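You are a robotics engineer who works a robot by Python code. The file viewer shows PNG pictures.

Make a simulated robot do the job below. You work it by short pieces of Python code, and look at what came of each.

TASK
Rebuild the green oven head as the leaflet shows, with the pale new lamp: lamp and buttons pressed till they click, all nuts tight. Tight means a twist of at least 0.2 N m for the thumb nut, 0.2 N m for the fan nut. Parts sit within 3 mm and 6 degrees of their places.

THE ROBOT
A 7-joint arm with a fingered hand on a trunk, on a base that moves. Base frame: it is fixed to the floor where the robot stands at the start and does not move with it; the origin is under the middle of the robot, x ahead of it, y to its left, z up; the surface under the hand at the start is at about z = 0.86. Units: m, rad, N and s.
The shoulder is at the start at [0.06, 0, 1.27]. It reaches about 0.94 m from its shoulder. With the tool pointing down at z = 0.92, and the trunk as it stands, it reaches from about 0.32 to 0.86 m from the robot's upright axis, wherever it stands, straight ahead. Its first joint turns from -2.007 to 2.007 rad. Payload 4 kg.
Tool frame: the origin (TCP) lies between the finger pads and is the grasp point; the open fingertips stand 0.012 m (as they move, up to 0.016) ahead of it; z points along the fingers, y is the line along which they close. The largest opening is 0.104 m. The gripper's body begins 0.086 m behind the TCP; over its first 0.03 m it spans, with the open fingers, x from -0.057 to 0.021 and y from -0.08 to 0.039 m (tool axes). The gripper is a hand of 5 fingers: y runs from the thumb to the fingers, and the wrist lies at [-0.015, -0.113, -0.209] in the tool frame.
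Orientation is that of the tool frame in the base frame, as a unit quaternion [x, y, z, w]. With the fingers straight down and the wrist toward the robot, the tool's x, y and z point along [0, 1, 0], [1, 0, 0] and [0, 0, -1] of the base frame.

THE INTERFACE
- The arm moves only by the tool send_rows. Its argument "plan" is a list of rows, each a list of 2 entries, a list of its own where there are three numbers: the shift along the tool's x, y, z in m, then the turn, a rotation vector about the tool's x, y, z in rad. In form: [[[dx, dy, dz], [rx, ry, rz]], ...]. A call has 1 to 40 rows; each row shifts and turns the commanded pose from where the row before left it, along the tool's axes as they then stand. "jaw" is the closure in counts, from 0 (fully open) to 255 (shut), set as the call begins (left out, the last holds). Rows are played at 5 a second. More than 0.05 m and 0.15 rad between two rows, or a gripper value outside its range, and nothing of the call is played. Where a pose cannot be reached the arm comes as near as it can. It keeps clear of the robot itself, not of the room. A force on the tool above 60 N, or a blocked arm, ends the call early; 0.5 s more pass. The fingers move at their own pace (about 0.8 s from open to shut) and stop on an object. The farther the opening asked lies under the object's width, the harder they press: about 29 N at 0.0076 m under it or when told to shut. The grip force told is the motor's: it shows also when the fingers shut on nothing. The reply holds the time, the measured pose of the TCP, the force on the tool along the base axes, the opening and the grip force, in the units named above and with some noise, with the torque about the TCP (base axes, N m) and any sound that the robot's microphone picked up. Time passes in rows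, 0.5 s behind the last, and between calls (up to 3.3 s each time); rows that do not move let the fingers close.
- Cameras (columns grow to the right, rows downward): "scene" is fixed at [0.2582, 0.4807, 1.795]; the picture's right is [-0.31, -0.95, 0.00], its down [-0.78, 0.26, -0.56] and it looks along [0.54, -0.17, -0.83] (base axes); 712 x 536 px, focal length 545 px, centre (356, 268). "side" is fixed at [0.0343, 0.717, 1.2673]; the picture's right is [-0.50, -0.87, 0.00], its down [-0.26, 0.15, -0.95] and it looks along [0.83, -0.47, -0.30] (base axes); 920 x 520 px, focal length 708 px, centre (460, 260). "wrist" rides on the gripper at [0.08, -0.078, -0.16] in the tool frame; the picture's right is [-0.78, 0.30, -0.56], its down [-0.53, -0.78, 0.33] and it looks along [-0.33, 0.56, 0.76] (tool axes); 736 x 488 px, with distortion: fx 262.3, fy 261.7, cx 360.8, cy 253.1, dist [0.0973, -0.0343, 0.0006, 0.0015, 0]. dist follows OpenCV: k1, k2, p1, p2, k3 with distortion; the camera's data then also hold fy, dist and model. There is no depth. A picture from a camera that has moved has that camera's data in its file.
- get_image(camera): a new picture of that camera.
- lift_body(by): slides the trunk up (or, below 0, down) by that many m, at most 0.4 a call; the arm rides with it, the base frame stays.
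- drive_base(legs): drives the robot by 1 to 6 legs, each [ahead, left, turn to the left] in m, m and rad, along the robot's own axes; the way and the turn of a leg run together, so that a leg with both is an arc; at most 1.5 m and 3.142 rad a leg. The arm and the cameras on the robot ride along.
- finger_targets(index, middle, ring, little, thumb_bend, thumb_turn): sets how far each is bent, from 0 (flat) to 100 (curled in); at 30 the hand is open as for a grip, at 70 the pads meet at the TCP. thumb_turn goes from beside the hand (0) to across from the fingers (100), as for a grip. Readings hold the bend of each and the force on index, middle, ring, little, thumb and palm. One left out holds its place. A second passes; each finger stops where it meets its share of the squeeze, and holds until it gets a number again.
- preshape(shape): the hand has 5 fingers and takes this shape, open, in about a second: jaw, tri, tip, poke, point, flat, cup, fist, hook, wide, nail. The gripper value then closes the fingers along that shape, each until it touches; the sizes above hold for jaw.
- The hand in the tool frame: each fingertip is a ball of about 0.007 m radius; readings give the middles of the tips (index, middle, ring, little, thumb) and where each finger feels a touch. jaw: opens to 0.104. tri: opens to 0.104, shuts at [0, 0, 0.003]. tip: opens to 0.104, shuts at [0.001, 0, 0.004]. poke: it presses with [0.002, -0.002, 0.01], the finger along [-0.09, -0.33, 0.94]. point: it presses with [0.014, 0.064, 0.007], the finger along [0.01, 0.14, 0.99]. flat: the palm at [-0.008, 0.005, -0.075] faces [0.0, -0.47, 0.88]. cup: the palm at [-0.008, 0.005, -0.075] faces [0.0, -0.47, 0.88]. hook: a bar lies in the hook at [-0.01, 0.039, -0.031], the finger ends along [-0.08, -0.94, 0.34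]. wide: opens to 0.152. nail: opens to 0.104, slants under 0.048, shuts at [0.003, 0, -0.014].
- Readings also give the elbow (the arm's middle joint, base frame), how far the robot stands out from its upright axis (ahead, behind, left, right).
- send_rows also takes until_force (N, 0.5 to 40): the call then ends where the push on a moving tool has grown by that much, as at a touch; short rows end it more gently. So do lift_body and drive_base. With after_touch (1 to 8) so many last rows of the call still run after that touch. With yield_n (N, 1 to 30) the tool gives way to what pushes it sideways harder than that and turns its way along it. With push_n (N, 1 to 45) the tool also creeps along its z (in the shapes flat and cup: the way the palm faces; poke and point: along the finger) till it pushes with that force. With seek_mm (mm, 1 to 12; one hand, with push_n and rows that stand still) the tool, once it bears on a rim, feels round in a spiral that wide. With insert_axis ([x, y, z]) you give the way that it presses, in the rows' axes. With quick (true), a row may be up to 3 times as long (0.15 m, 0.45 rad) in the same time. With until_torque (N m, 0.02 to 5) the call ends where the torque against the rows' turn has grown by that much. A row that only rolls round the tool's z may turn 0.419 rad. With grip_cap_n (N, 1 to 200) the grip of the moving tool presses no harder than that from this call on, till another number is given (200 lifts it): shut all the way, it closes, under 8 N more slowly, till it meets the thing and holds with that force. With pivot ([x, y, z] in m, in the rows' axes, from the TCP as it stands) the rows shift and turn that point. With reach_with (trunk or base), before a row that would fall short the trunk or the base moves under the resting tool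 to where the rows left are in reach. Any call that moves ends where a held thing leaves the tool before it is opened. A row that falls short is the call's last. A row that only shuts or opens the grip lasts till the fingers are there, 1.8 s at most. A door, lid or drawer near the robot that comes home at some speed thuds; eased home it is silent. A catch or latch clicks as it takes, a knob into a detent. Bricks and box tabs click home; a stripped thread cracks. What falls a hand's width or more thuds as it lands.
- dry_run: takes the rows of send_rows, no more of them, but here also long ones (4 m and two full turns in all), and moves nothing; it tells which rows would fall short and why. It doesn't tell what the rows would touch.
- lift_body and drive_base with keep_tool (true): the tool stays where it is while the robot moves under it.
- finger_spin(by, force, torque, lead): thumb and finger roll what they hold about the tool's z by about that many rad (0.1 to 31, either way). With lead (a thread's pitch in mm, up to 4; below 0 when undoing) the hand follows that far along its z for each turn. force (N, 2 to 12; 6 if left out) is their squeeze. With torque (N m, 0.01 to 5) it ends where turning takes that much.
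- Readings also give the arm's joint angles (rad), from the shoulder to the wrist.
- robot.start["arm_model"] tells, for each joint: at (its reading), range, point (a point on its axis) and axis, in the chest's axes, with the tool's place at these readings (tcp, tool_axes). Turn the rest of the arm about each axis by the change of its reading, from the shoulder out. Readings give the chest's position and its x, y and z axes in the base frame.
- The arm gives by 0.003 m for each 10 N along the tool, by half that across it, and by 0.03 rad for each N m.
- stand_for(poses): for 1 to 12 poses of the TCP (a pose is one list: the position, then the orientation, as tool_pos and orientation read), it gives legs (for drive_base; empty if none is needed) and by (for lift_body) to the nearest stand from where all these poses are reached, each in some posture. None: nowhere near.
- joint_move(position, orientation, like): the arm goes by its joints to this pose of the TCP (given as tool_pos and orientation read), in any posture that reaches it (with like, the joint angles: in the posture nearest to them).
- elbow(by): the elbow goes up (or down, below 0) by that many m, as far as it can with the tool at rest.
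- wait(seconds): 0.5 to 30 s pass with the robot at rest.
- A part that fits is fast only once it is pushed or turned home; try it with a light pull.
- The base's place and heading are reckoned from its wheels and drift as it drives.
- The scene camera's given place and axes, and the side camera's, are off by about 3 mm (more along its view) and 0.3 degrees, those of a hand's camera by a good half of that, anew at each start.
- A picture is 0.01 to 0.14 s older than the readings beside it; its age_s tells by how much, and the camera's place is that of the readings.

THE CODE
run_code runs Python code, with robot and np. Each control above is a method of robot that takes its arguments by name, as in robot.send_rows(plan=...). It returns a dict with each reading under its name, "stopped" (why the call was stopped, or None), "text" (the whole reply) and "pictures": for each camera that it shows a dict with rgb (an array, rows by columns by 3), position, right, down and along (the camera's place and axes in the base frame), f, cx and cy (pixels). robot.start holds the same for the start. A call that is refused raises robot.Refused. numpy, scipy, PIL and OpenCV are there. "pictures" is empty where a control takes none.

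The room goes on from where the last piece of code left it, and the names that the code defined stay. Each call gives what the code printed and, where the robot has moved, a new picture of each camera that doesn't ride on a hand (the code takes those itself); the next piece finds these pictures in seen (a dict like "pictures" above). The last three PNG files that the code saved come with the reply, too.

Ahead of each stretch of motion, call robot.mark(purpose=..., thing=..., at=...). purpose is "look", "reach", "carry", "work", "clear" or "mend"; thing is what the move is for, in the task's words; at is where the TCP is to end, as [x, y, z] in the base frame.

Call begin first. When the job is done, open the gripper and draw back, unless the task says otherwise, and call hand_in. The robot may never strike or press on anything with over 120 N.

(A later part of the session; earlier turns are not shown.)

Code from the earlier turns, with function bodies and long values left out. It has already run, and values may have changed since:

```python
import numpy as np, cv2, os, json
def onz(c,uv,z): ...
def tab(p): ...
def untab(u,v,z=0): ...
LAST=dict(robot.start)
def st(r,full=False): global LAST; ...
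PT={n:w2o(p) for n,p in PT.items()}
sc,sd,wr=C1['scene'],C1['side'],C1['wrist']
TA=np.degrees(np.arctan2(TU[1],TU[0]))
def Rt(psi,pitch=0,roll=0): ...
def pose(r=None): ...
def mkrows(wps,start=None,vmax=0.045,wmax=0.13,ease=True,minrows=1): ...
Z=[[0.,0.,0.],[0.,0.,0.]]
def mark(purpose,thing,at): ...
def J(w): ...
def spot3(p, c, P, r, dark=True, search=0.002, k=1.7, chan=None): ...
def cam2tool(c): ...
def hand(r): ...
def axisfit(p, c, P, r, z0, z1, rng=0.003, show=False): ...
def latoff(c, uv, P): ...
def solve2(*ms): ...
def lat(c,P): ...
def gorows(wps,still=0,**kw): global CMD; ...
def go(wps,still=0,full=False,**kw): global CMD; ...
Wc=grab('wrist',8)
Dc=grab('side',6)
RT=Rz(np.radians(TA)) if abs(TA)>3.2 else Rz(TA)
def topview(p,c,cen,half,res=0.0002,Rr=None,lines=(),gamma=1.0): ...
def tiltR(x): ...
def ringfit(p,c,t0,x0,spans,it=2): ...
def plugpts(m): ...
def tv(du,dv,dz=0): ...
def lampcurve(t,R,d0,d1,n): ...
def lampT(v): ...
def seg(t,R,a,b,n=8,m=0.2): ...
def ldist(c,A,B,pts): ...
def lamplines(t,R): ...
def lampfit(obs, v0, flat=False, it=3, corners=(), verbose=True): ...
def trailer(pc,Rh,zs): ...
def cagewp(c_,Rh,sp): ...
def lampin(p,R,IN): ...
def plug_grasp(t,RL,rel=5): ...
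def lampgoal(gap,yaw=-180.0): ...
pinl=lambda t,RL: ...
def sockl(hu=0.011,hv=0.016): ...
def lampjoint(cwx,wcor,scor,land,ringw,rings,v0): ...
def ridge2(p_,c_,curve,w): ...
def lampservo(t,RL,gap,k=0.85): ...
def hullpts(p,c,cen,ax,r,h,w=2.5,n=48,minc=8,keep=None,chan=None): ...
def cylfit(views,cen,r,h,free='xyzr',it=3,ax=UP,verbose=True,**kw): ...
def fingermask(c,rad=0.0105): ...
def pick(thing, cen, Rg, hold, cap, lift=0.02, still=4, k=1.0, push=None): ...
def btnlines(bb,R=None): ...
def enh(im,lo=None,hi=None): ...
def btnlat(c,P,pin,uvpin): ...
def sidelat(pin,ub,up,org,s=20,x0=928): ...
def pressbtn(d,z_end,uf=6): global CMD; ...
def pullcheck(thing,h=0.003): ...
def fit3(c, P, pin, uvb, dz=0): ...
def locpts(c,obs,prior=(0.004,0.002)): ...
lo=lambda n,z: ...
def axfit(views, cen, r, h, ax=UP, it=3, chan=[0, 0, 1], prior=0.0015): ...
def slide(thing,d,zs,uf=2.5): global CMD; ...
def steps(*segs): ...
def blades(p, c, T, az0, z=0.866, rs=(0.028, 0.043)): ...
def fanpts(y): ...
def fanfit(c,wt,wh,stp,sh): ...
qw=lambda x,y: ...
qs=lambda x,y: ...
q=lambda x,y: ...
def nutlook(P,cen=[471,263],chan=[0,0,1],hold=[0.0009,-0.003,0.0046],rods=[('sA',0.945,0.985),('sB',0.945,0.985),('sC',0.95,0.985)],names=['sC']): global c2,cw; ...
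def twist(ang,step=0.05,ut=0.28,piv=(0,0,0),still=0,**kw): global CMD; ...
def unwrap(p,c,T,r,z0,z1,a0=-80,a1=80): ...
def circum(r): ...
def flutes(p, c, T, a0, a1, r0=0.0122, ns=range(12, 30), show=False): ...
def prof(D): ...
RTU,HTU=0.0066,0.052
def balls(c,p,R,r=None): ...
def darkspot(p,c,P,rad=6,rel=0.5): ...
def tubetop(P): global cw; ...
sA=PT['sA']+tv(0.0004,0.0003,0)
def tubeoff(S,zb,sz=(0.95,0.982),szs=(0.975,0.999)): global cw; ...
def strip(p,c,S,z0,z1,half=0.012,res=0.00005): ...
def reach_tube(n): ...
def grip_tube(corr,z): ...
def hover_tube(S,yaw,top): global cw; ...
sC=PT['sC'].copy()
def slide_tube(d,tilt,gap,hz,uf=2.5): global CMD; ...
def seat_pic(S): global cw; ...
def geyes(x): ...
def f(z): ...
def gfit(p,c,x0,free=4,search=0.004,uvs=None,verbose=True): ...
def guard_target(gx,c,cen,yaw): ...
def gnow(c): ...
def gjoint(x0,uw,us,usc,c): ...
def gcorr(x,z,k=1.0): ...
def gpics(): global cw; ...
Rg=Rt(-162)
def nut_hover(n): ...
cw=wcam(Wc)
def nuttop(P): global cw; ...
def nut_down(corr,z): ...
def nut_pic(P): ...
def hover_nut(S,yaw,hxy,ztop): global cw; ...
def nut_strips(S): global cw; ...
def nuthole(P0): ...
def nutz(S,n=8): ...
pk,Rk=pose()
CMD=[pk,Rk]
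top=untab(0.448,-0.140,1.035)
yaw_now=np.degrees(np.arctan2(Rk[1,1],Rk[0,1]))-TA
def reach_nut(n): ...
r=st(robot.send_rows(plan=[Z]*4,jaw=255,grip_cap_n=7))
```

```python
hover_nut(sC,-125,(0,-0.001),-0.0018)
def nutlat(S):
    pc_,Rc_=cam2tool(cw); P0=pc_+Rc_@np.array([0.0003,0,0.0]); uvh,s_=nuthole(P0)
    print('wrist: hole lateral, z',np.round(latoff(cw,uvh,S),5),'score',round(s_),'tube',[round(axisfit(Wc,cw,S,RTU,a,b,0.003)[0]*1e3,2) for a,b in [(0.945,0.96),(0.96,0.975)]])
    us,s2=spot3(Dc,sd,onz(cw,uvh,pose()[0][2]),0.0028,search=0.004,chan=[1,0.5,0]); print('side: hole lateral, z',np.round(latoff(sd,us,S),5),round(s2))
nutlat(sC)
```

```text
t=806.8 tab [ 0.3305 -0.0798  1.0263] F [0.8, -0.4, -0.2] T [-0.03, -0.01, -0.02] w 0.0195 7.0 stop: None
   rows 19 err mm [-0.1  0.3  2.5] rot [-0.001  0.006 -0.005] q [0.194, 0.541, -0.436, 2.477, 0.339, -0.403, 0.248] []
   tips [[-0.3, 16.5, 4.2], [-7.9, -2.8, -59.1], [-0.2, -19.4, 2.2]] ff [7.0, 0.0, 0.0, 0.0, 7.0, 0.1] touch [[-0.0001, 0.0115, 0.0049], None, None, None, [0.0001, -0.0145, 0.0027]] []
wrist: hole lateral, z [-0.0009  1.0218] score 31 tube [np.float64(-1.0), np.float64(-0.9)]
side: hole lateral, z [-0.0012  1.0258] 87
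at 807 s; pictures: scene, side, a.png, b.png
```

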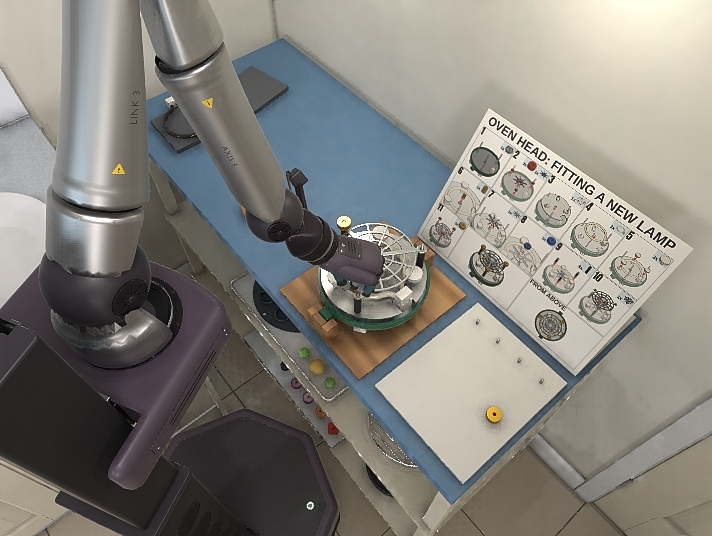

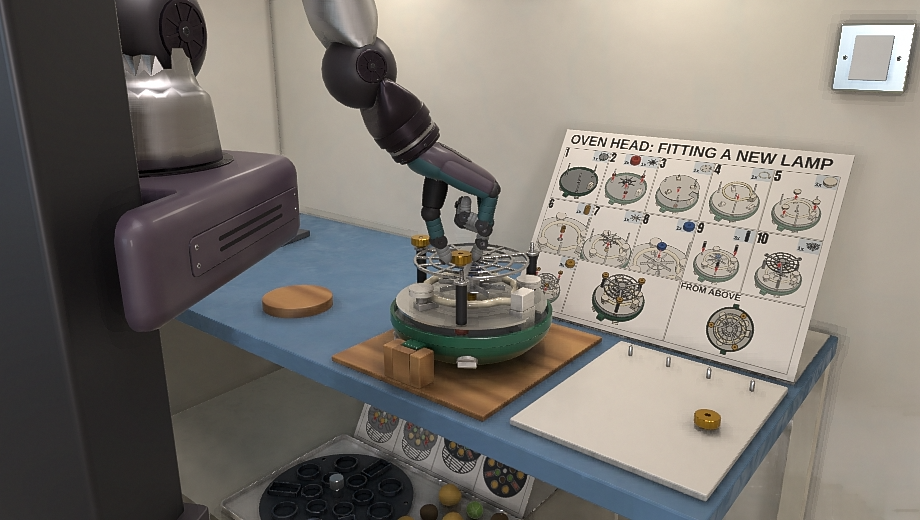

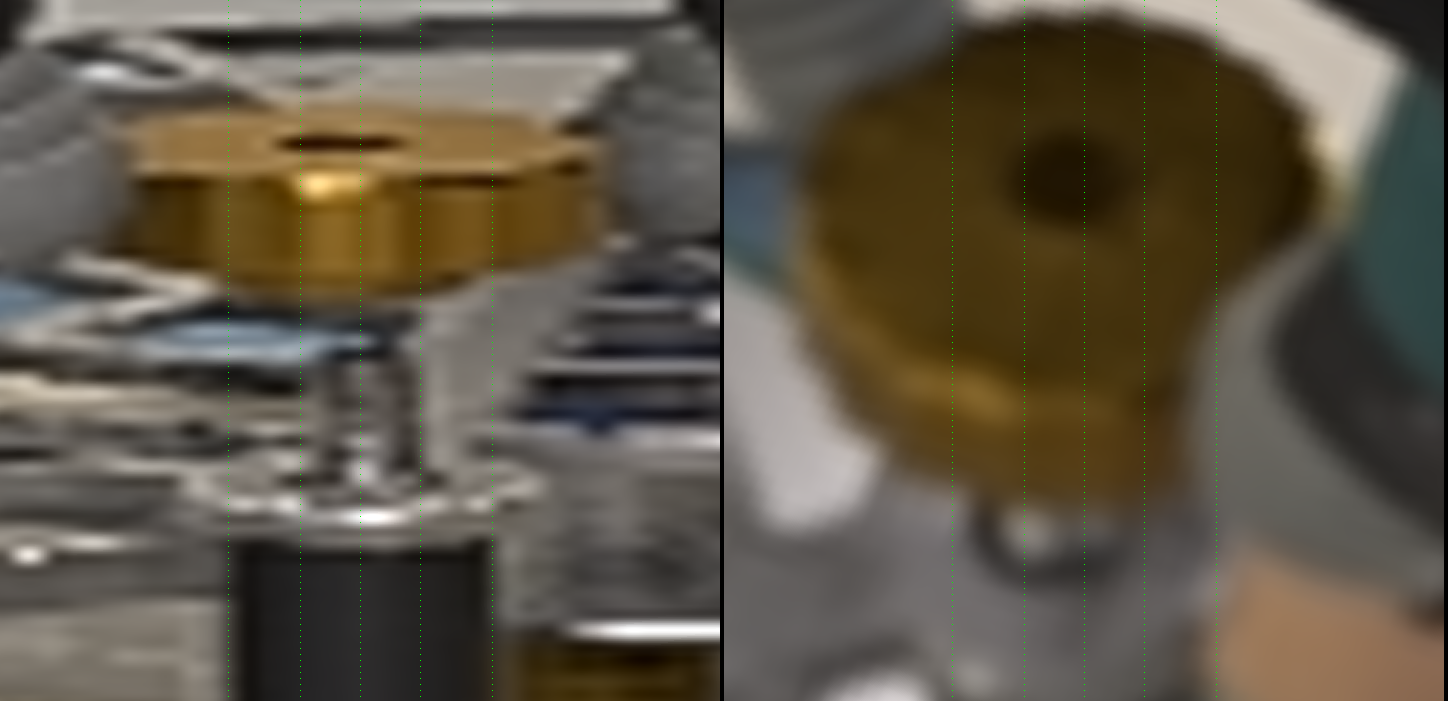

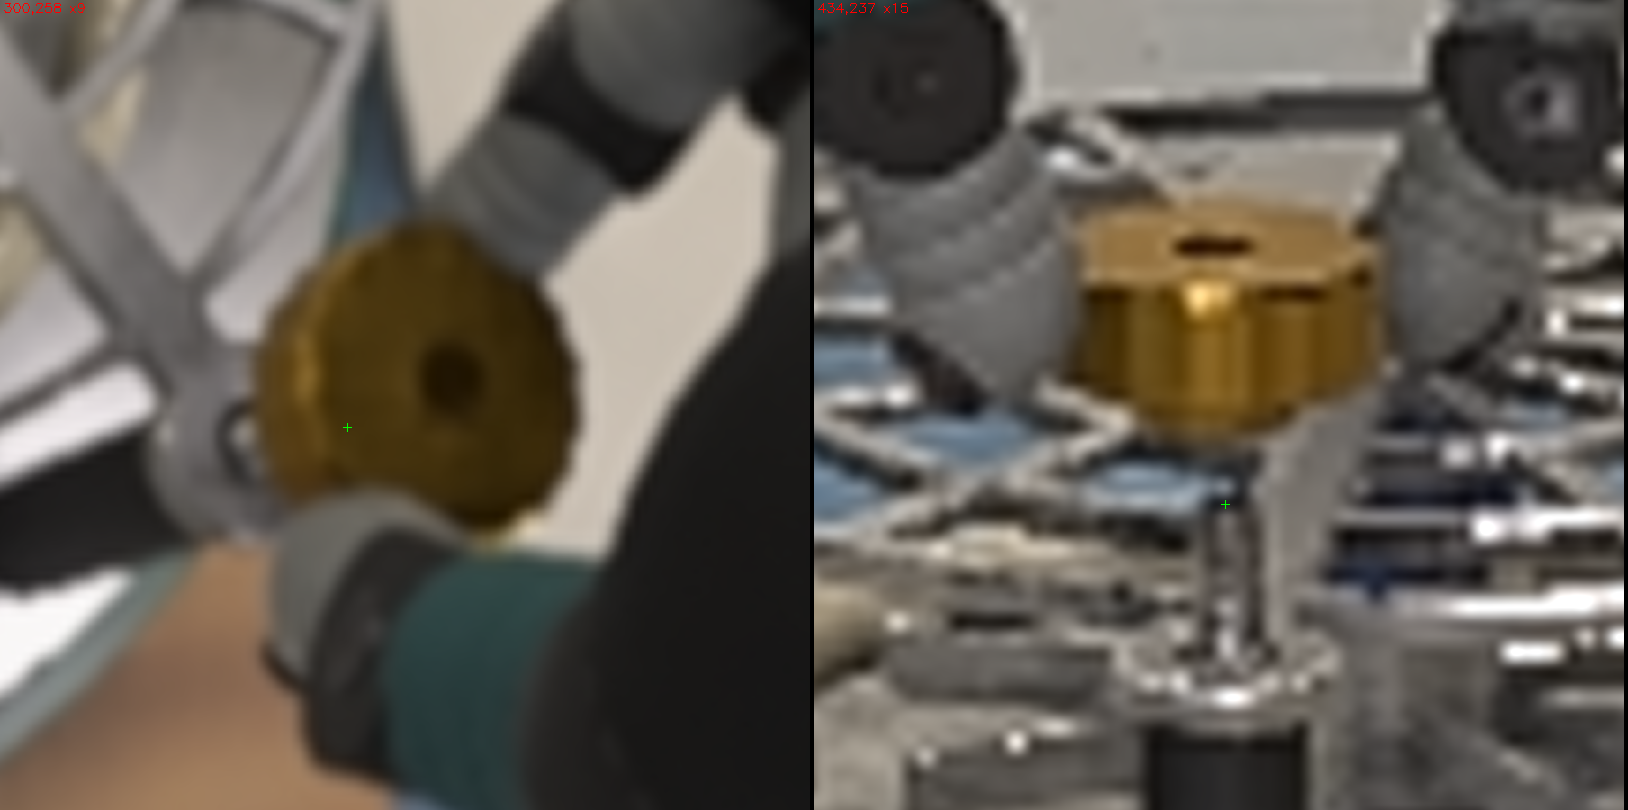

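```python
d=solve2((-0.00145,lat(sd,sC)),(0.00025,lat(cw,sC))); print(d@RT)
p1=CMD[0]-0.85*d-[0,0,0.0055]
r=gorows([(p1+[0,0,0.002],None),(p1,None)]); nut_strips(sC); nutlat(sC)
```

```text
[0.0015 0.0005 0.    ]
t=807.6 tab [ 0.3301 -0.0803  1.0204] F [-0.3, -0.3, -0.7] T [0.0, 0.04, -0.02] w 0.0195 7.3 stop: None
   err mm [0.7 0.6 2.1] rot [-0.001  0.006 -0.005] q [0.218, 0.564, -0.417, 2.471, 0.319, -0.422, 0.264] []
wrist: hole lateral, z [-0.0005  1.0196] score 29 tube [np.float64(-0.05), np.float64(0.05)]
side: hole lateral, z [0.0009 1.0201] 74
at 808 s; pictures: scene, side, a.png, b.png
```

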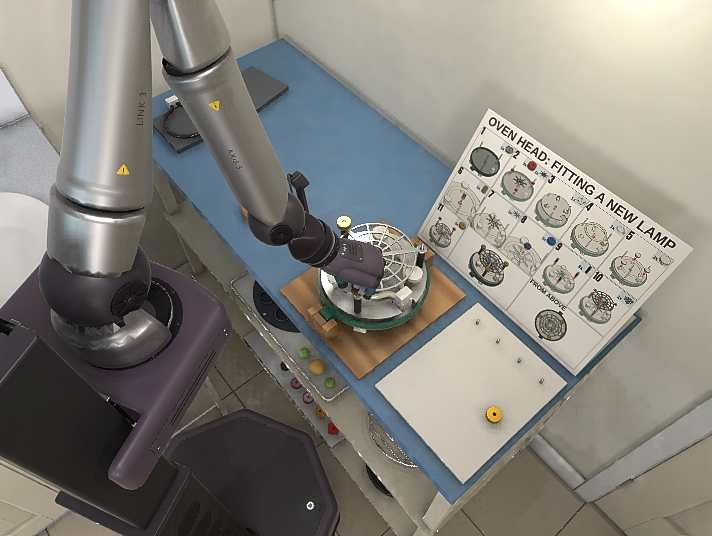

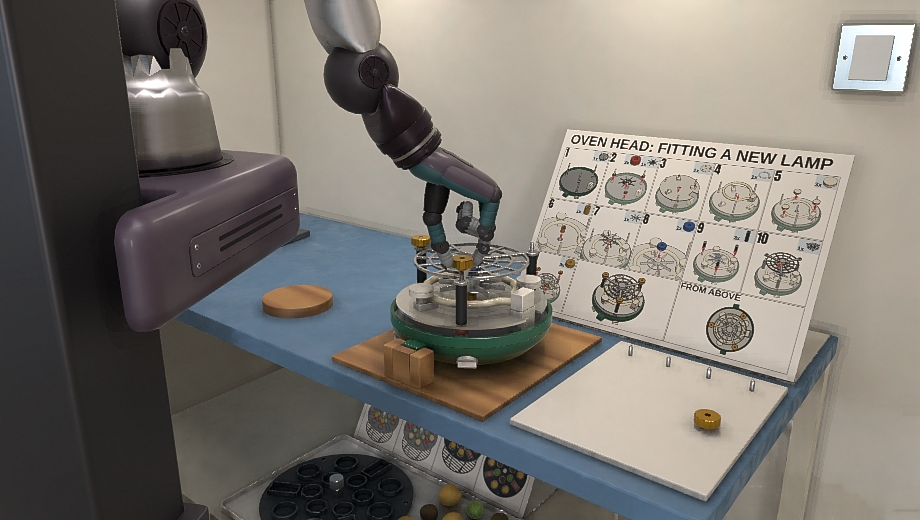

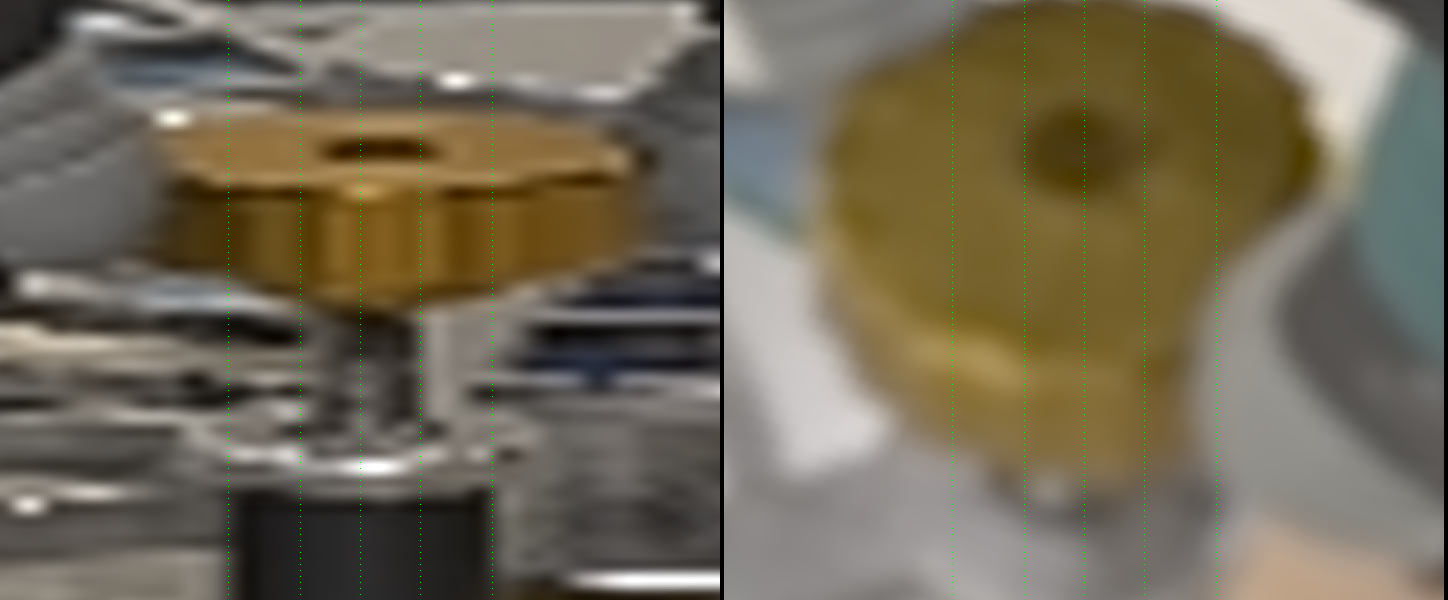

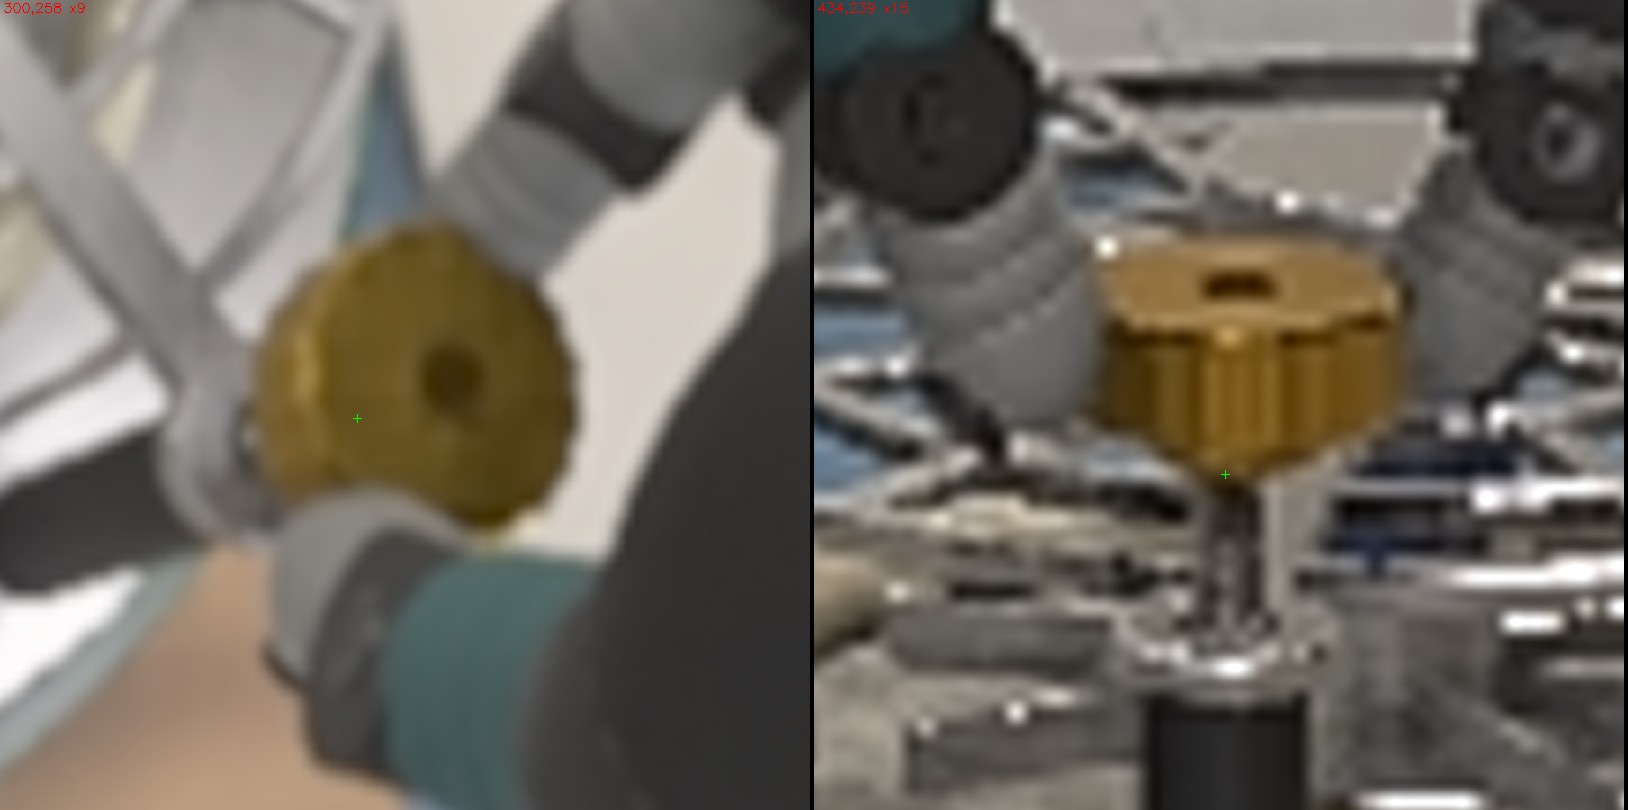

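```python
d=solve2((0.00055,lat(sd,sC)),(-0.0002,lat(cw,sC))); print(d@RT); z0=pose()[0][2]
r=slide('thumb nut',d,[0.0003]+[0.0003+z for z in steps((0.008,0.0012),(0.0135,0.0008))],uf=2.2); print('went',z0-pose()[0][2]); nut_strips(sC); nutlat(sC)
```

```text
[-0.0005 -0.0003  0.    ]
t=810.7 tab [ 0.3308 -0.0813  1.0112] F [0.5, 0.8, -0.6] T [-0.03, -0.01, -0.04] w 0.0195 6.8 stop: stopped in row 13: the force on the tool changed by as much as was asked; the commanded pose now lies on the row's line, as far along as the tool got
   err mm [ 1.4 -0.5  6.7] rot [-0.002  0.004 -0.005] q [0.236, 0.607, -0.391, 2.466, 0.312, -0.459, 0.29] []
   tips [[-0.3, 16.5, 4.2], [-7.9, -2.8, -59.1], [-0.2, -19.4, 2.2]] ff [6.7, 0.0, 0.0, 0.0, 7.0, 0.0] touch [[0.0002, 0.012, 0.0041], None, None, None, [0.001, -0.0136, 0.0034]] []
went 0.009199999999999875
wrist: hole lateral, z [-0.0003  1.0095] score 25 tube [np.float64(0.4), np.float64(0.45)]
side: hole lateral, z [-0.0001  1.0101] 84
at 811 s; pictures: scene, side, a.png, b.png
```

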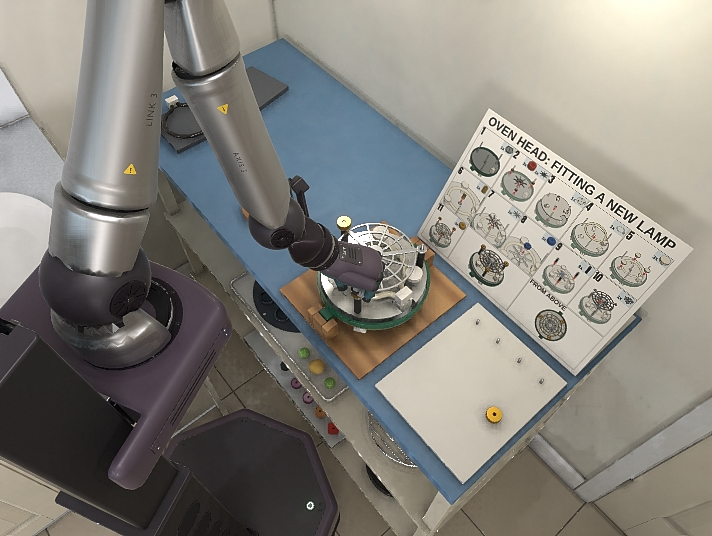

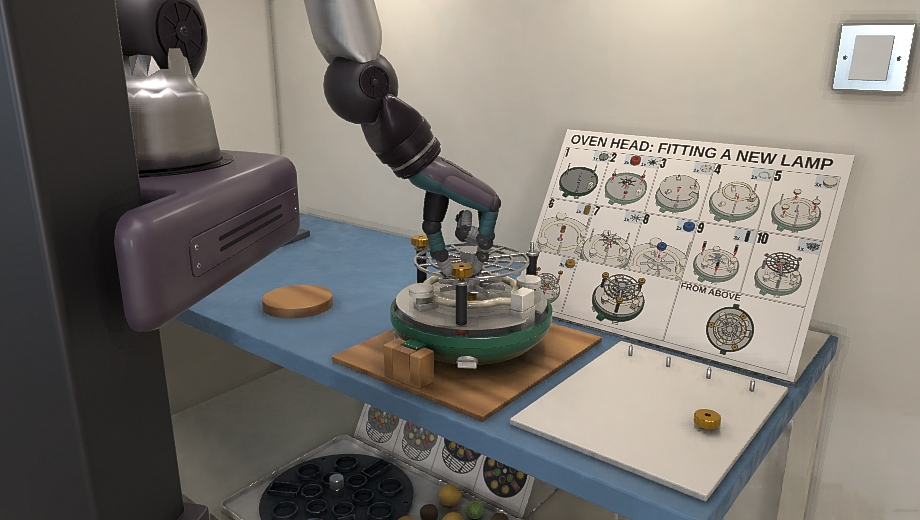

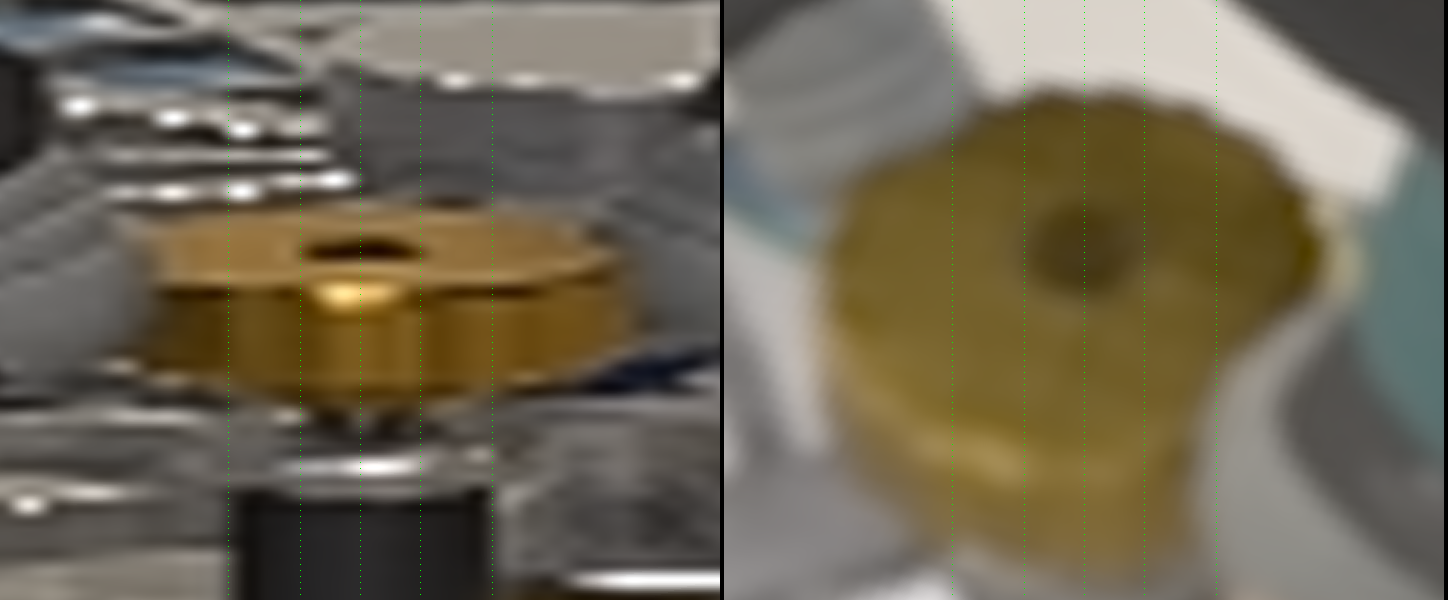

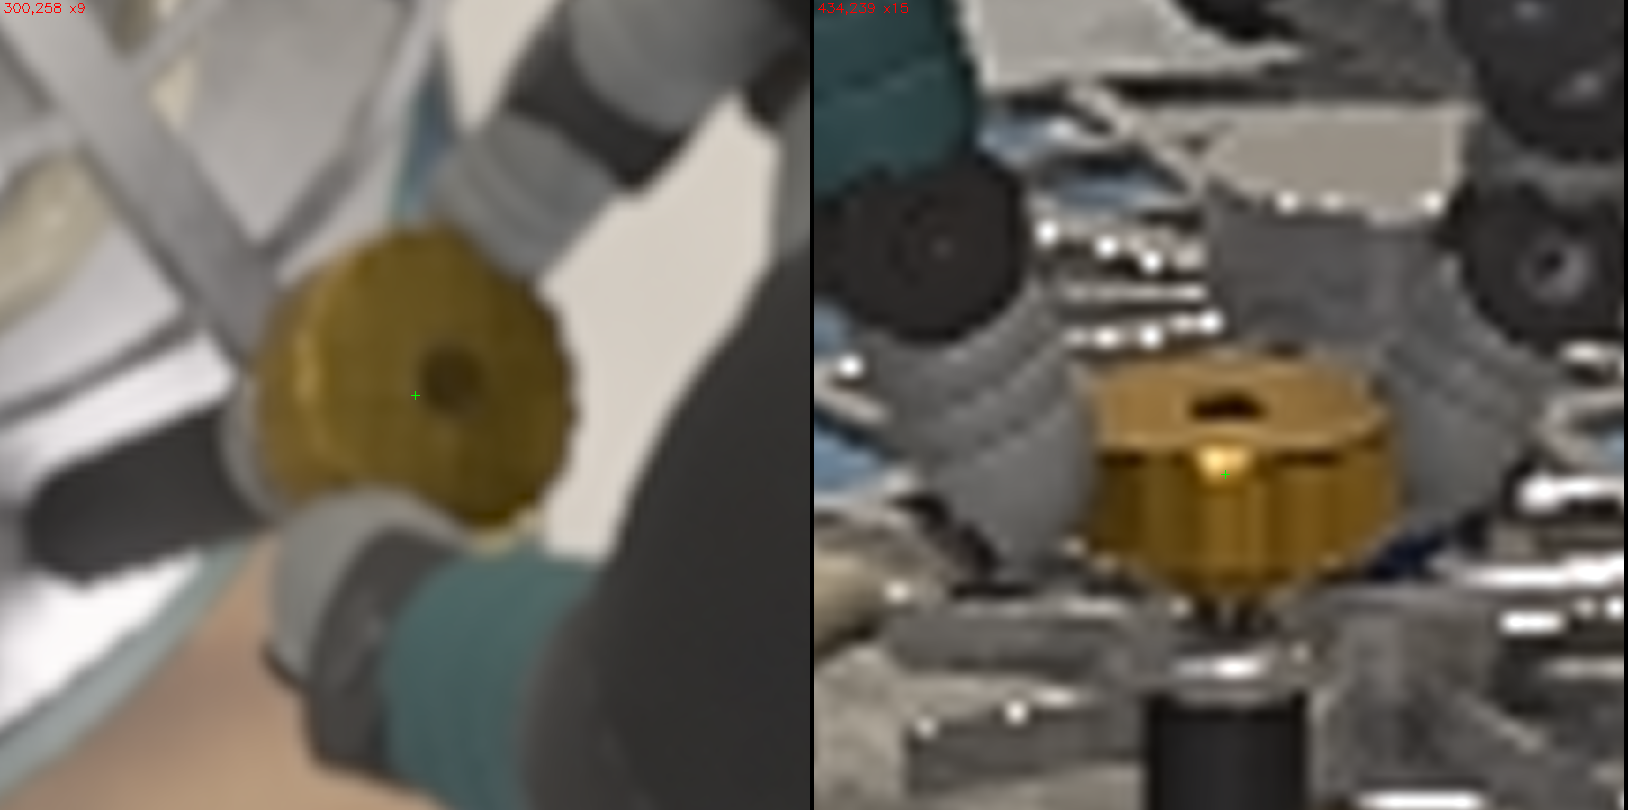

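```python
mark('work','thumb nut',sC*[1,1,0]+[0,0,1.006])
r=st(robot.finger_spin(by=21.5,force=6,lead=1.2)); hand(r); print(r['text'][-120:])
nut_strips(sC); nutlat(sC)
```

```text
t=870.0 tab [ 0.3308 -0.0814  1.0071] F [0.2, 0.7, -0.7] T [0.0, 0.01, 0.0] w 0.0286 0.0 stop: None
   tips [[1.6, 20.8, 3.7], [-8.7, -2.7, -51.4], [-2.2, -24.0, 2.9]] ff [0.0, 0.0, 0.0, 0.1, 0.0, 0.1] touch None [('fingers rolled', 21.328), ('strokes', 30)]
 axes: [[0.7705, -0.6374, -0.001], [0.6374, 0.7705, -0.0001], [0.0009, -0.0005, 1.0]]
fingers rolled: 21.328
strokes: 30
wrist: hole lateral, z [-0.0006  1.0095] score 7 tube [np.float64(0.5), np.float64(0.6)]
side: hole lateral, z [0.0001 1.0061] 48
at 870 s; pictures: scene, side, a.png, b.png
```

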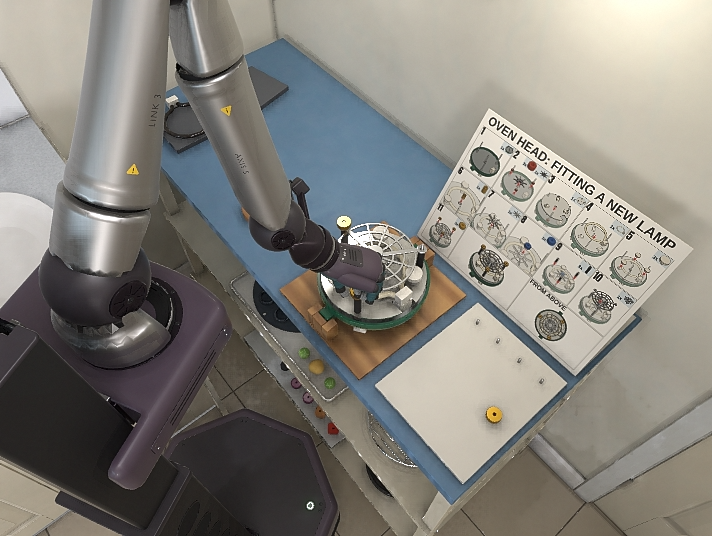

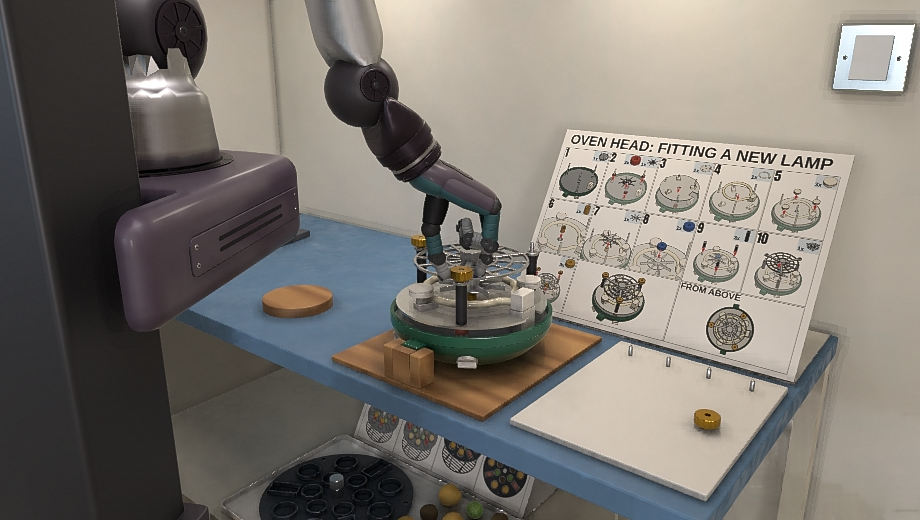

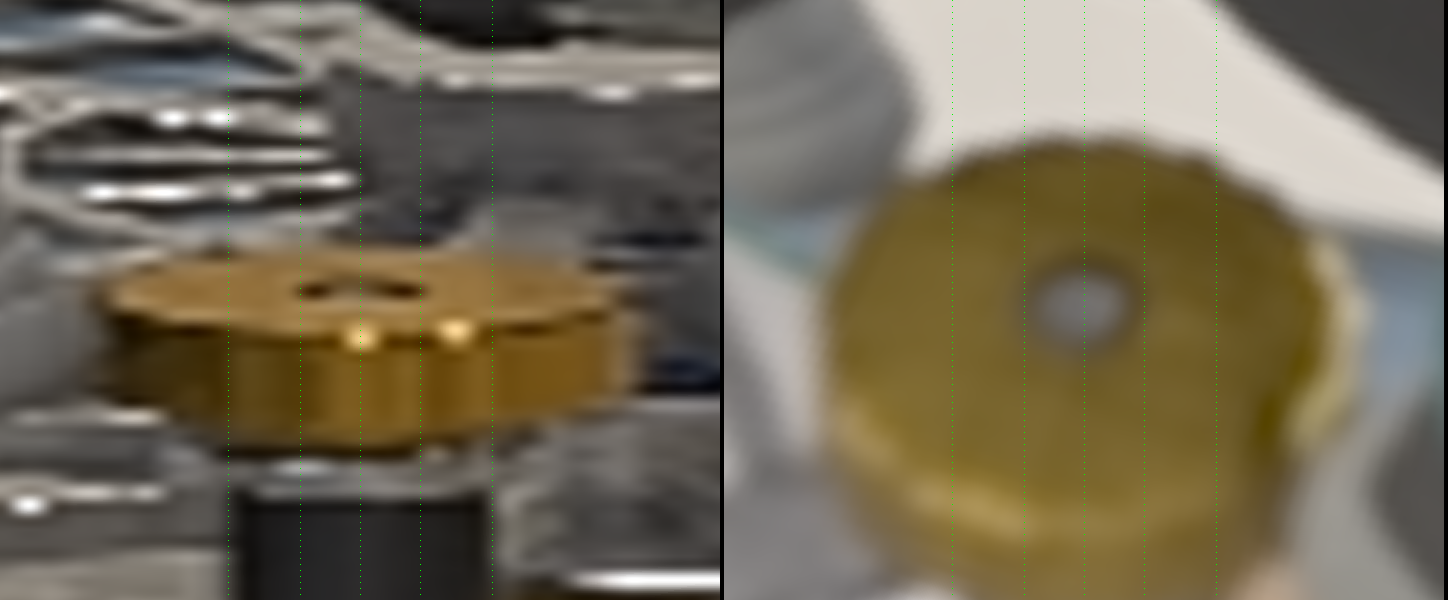

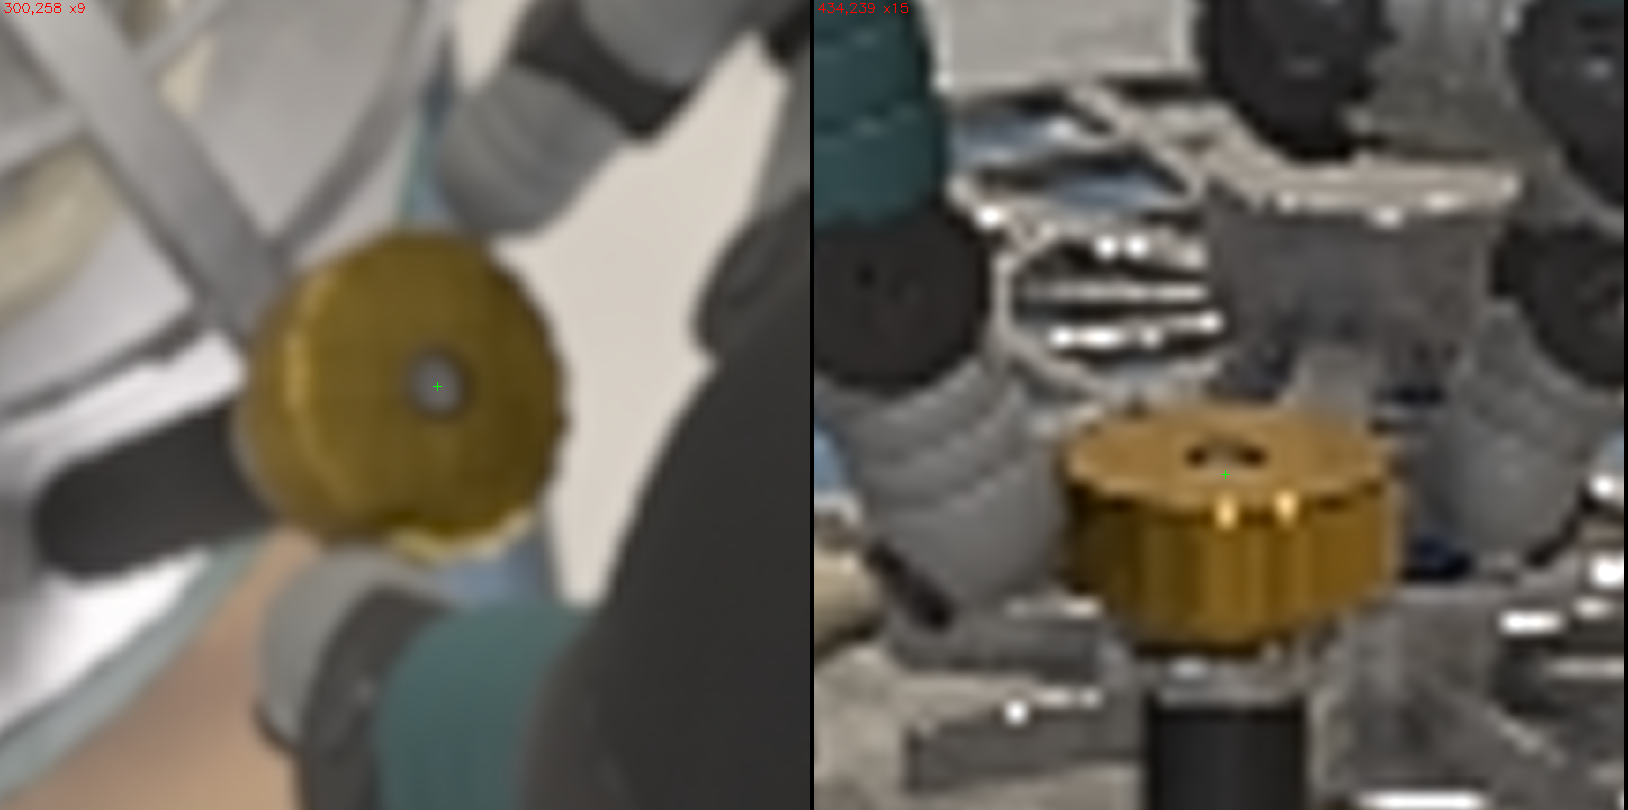

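```python
r=st(robot.finger_spin(by=7,force=9,torque=0.05)); hand(r); print(r['text'][-220:])
nut_strips(sC); nutlat(sC)
```

```text
t=877.0 tab [ 0.3312 -0.0812  1.007 ] F [-0.6, -0.9, 0.2] T [-0.03, 0.0, 0.01] w 0.0276 0.1 stop: the twist at the wrist rose to the torque asked for
   tips [[-0.5, 20.6, 4.5], [-8.3, -3.5, -52.2], [1.0, -22.7, 2.2]] ff [0.1, 0.0, 0.0, 0.0, 0.0, 0.0] touch None [('fingers rolled', 1.361), ('strokes', 2)]
 position: [0.6349, 0.6924, 1.2716]
chest axes: [[0.7706, -0.6374, -0.001], [0.6374, 0.7706, -0.0001], [0.0009, -0.0005, 1.0]]
fingers rolled: 1.361
strokes: 2
stopped: the twist at the wrist rose to the torque asked for
wrist: hole lateral, z [0.0018 1.0089] score 7 tube [np.float64(0.5), np.float64(0.55)]
side: hole lateral, z [0.0002 1.0061] 48
at 877 s; pictures: scene, side, a.png, b.png
```

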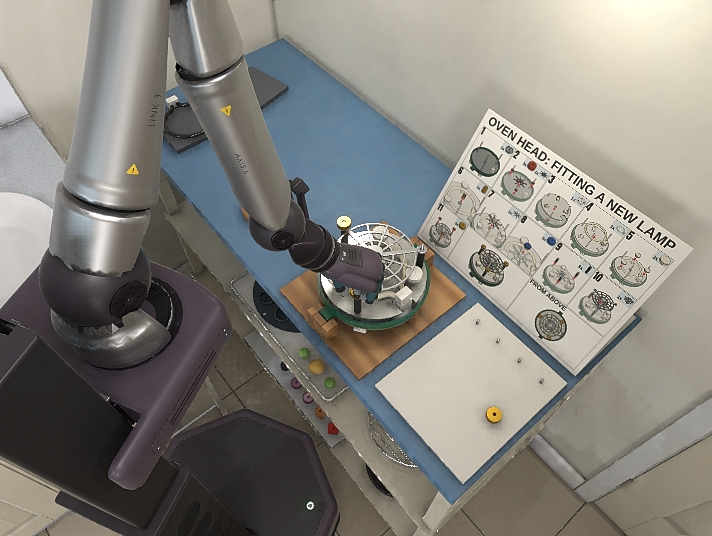

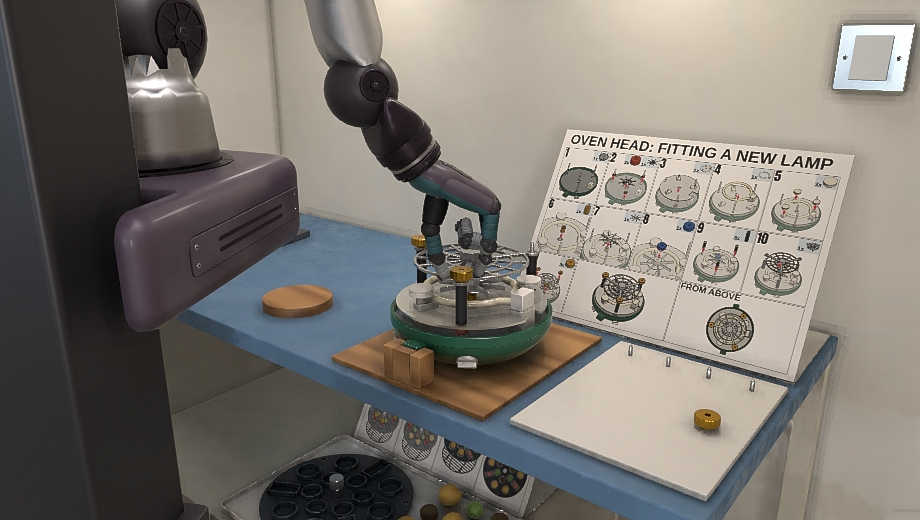

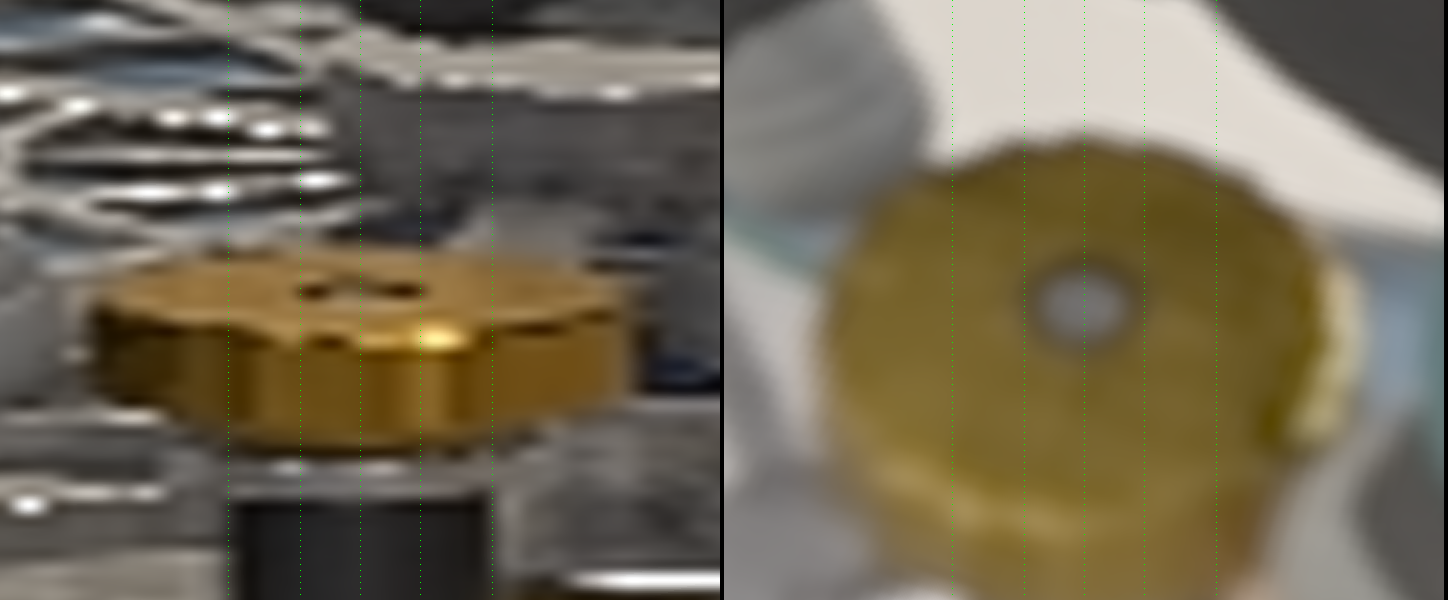

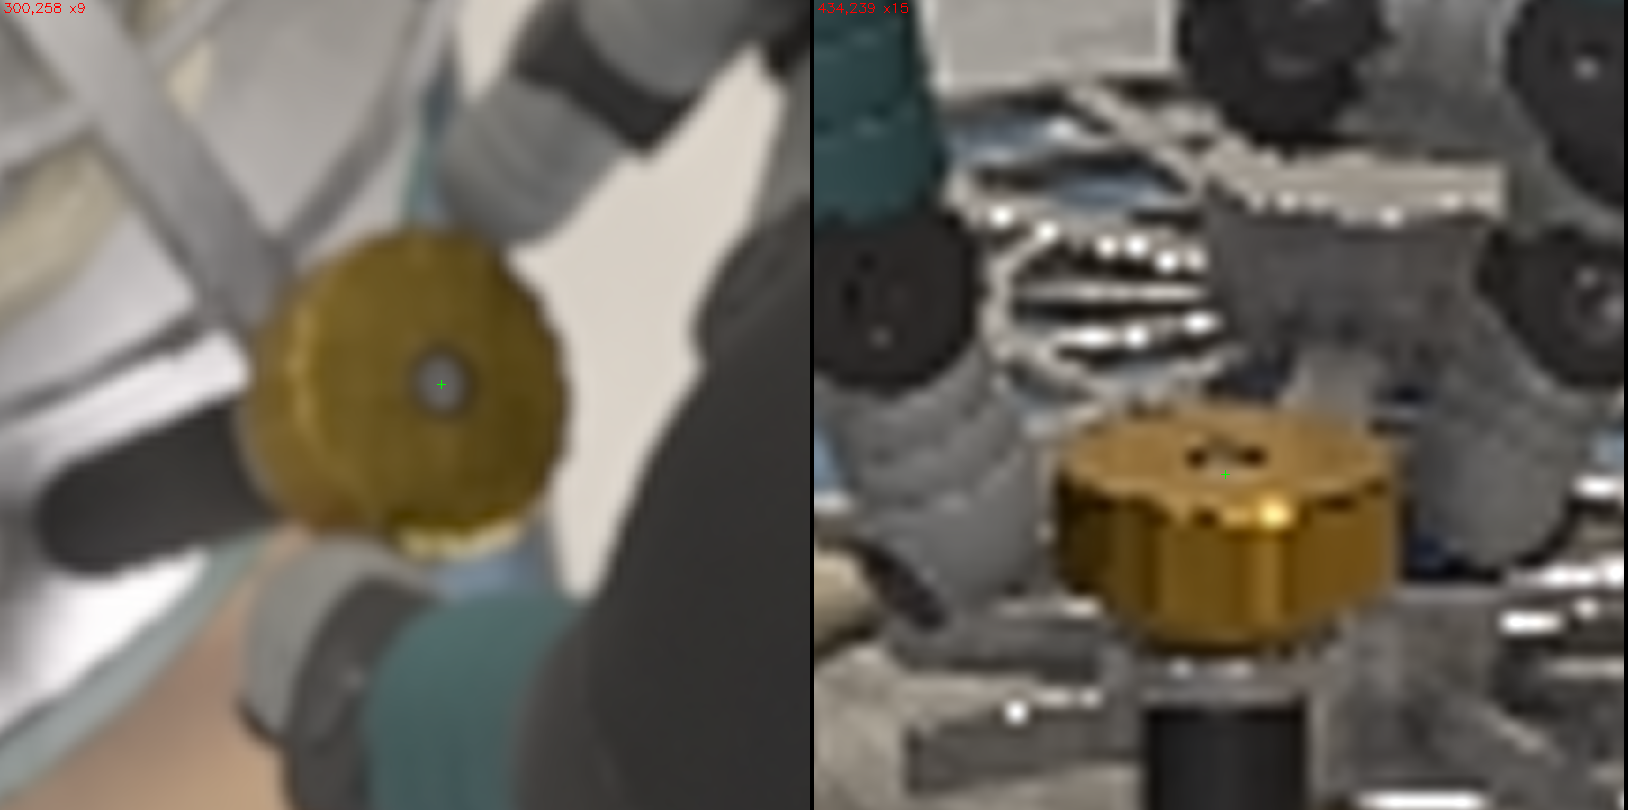

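```python
r=st(robot.finger_spin(by=5,force=12,torque=0.085)); hand(r); print(r['text'][-120:])
nut_strips(sC); nutlat(sC)
```

```text
t=882.5 tab [ 0.3301 -0.0803  1.0052] F [1.5, -0.4, -0.6] T [0.0, -0.02, -0.02] w 0.0241 0.1 stop: the twist at the wrist rose to the torque asked for
   tips [[0.2, 22.0, 5.7], [-8.3, -4.1, -46.7], [-0.6, -24.2, 4.6]] ff [0.0, 0.0, 0.0, 0.0, 0.1, 0.0] touch None [('fingers rolled', 0.454), ('strokes', 1)]
], [0.0009, -0.0005, 1.0]]
fingers rolled: 0.454
strokes: 1
stopped: the twist at the wrist rose to the torque asked for
wrist: hole lateral, z [-0.0008  1.0106] score 8 tube [np.float64(-0.85), np.float64(-0.85)]
side: hole lateral, z [0.0014 1.006 ] 39
at 883 s; pictures: scene, side, a.png, b.png
```

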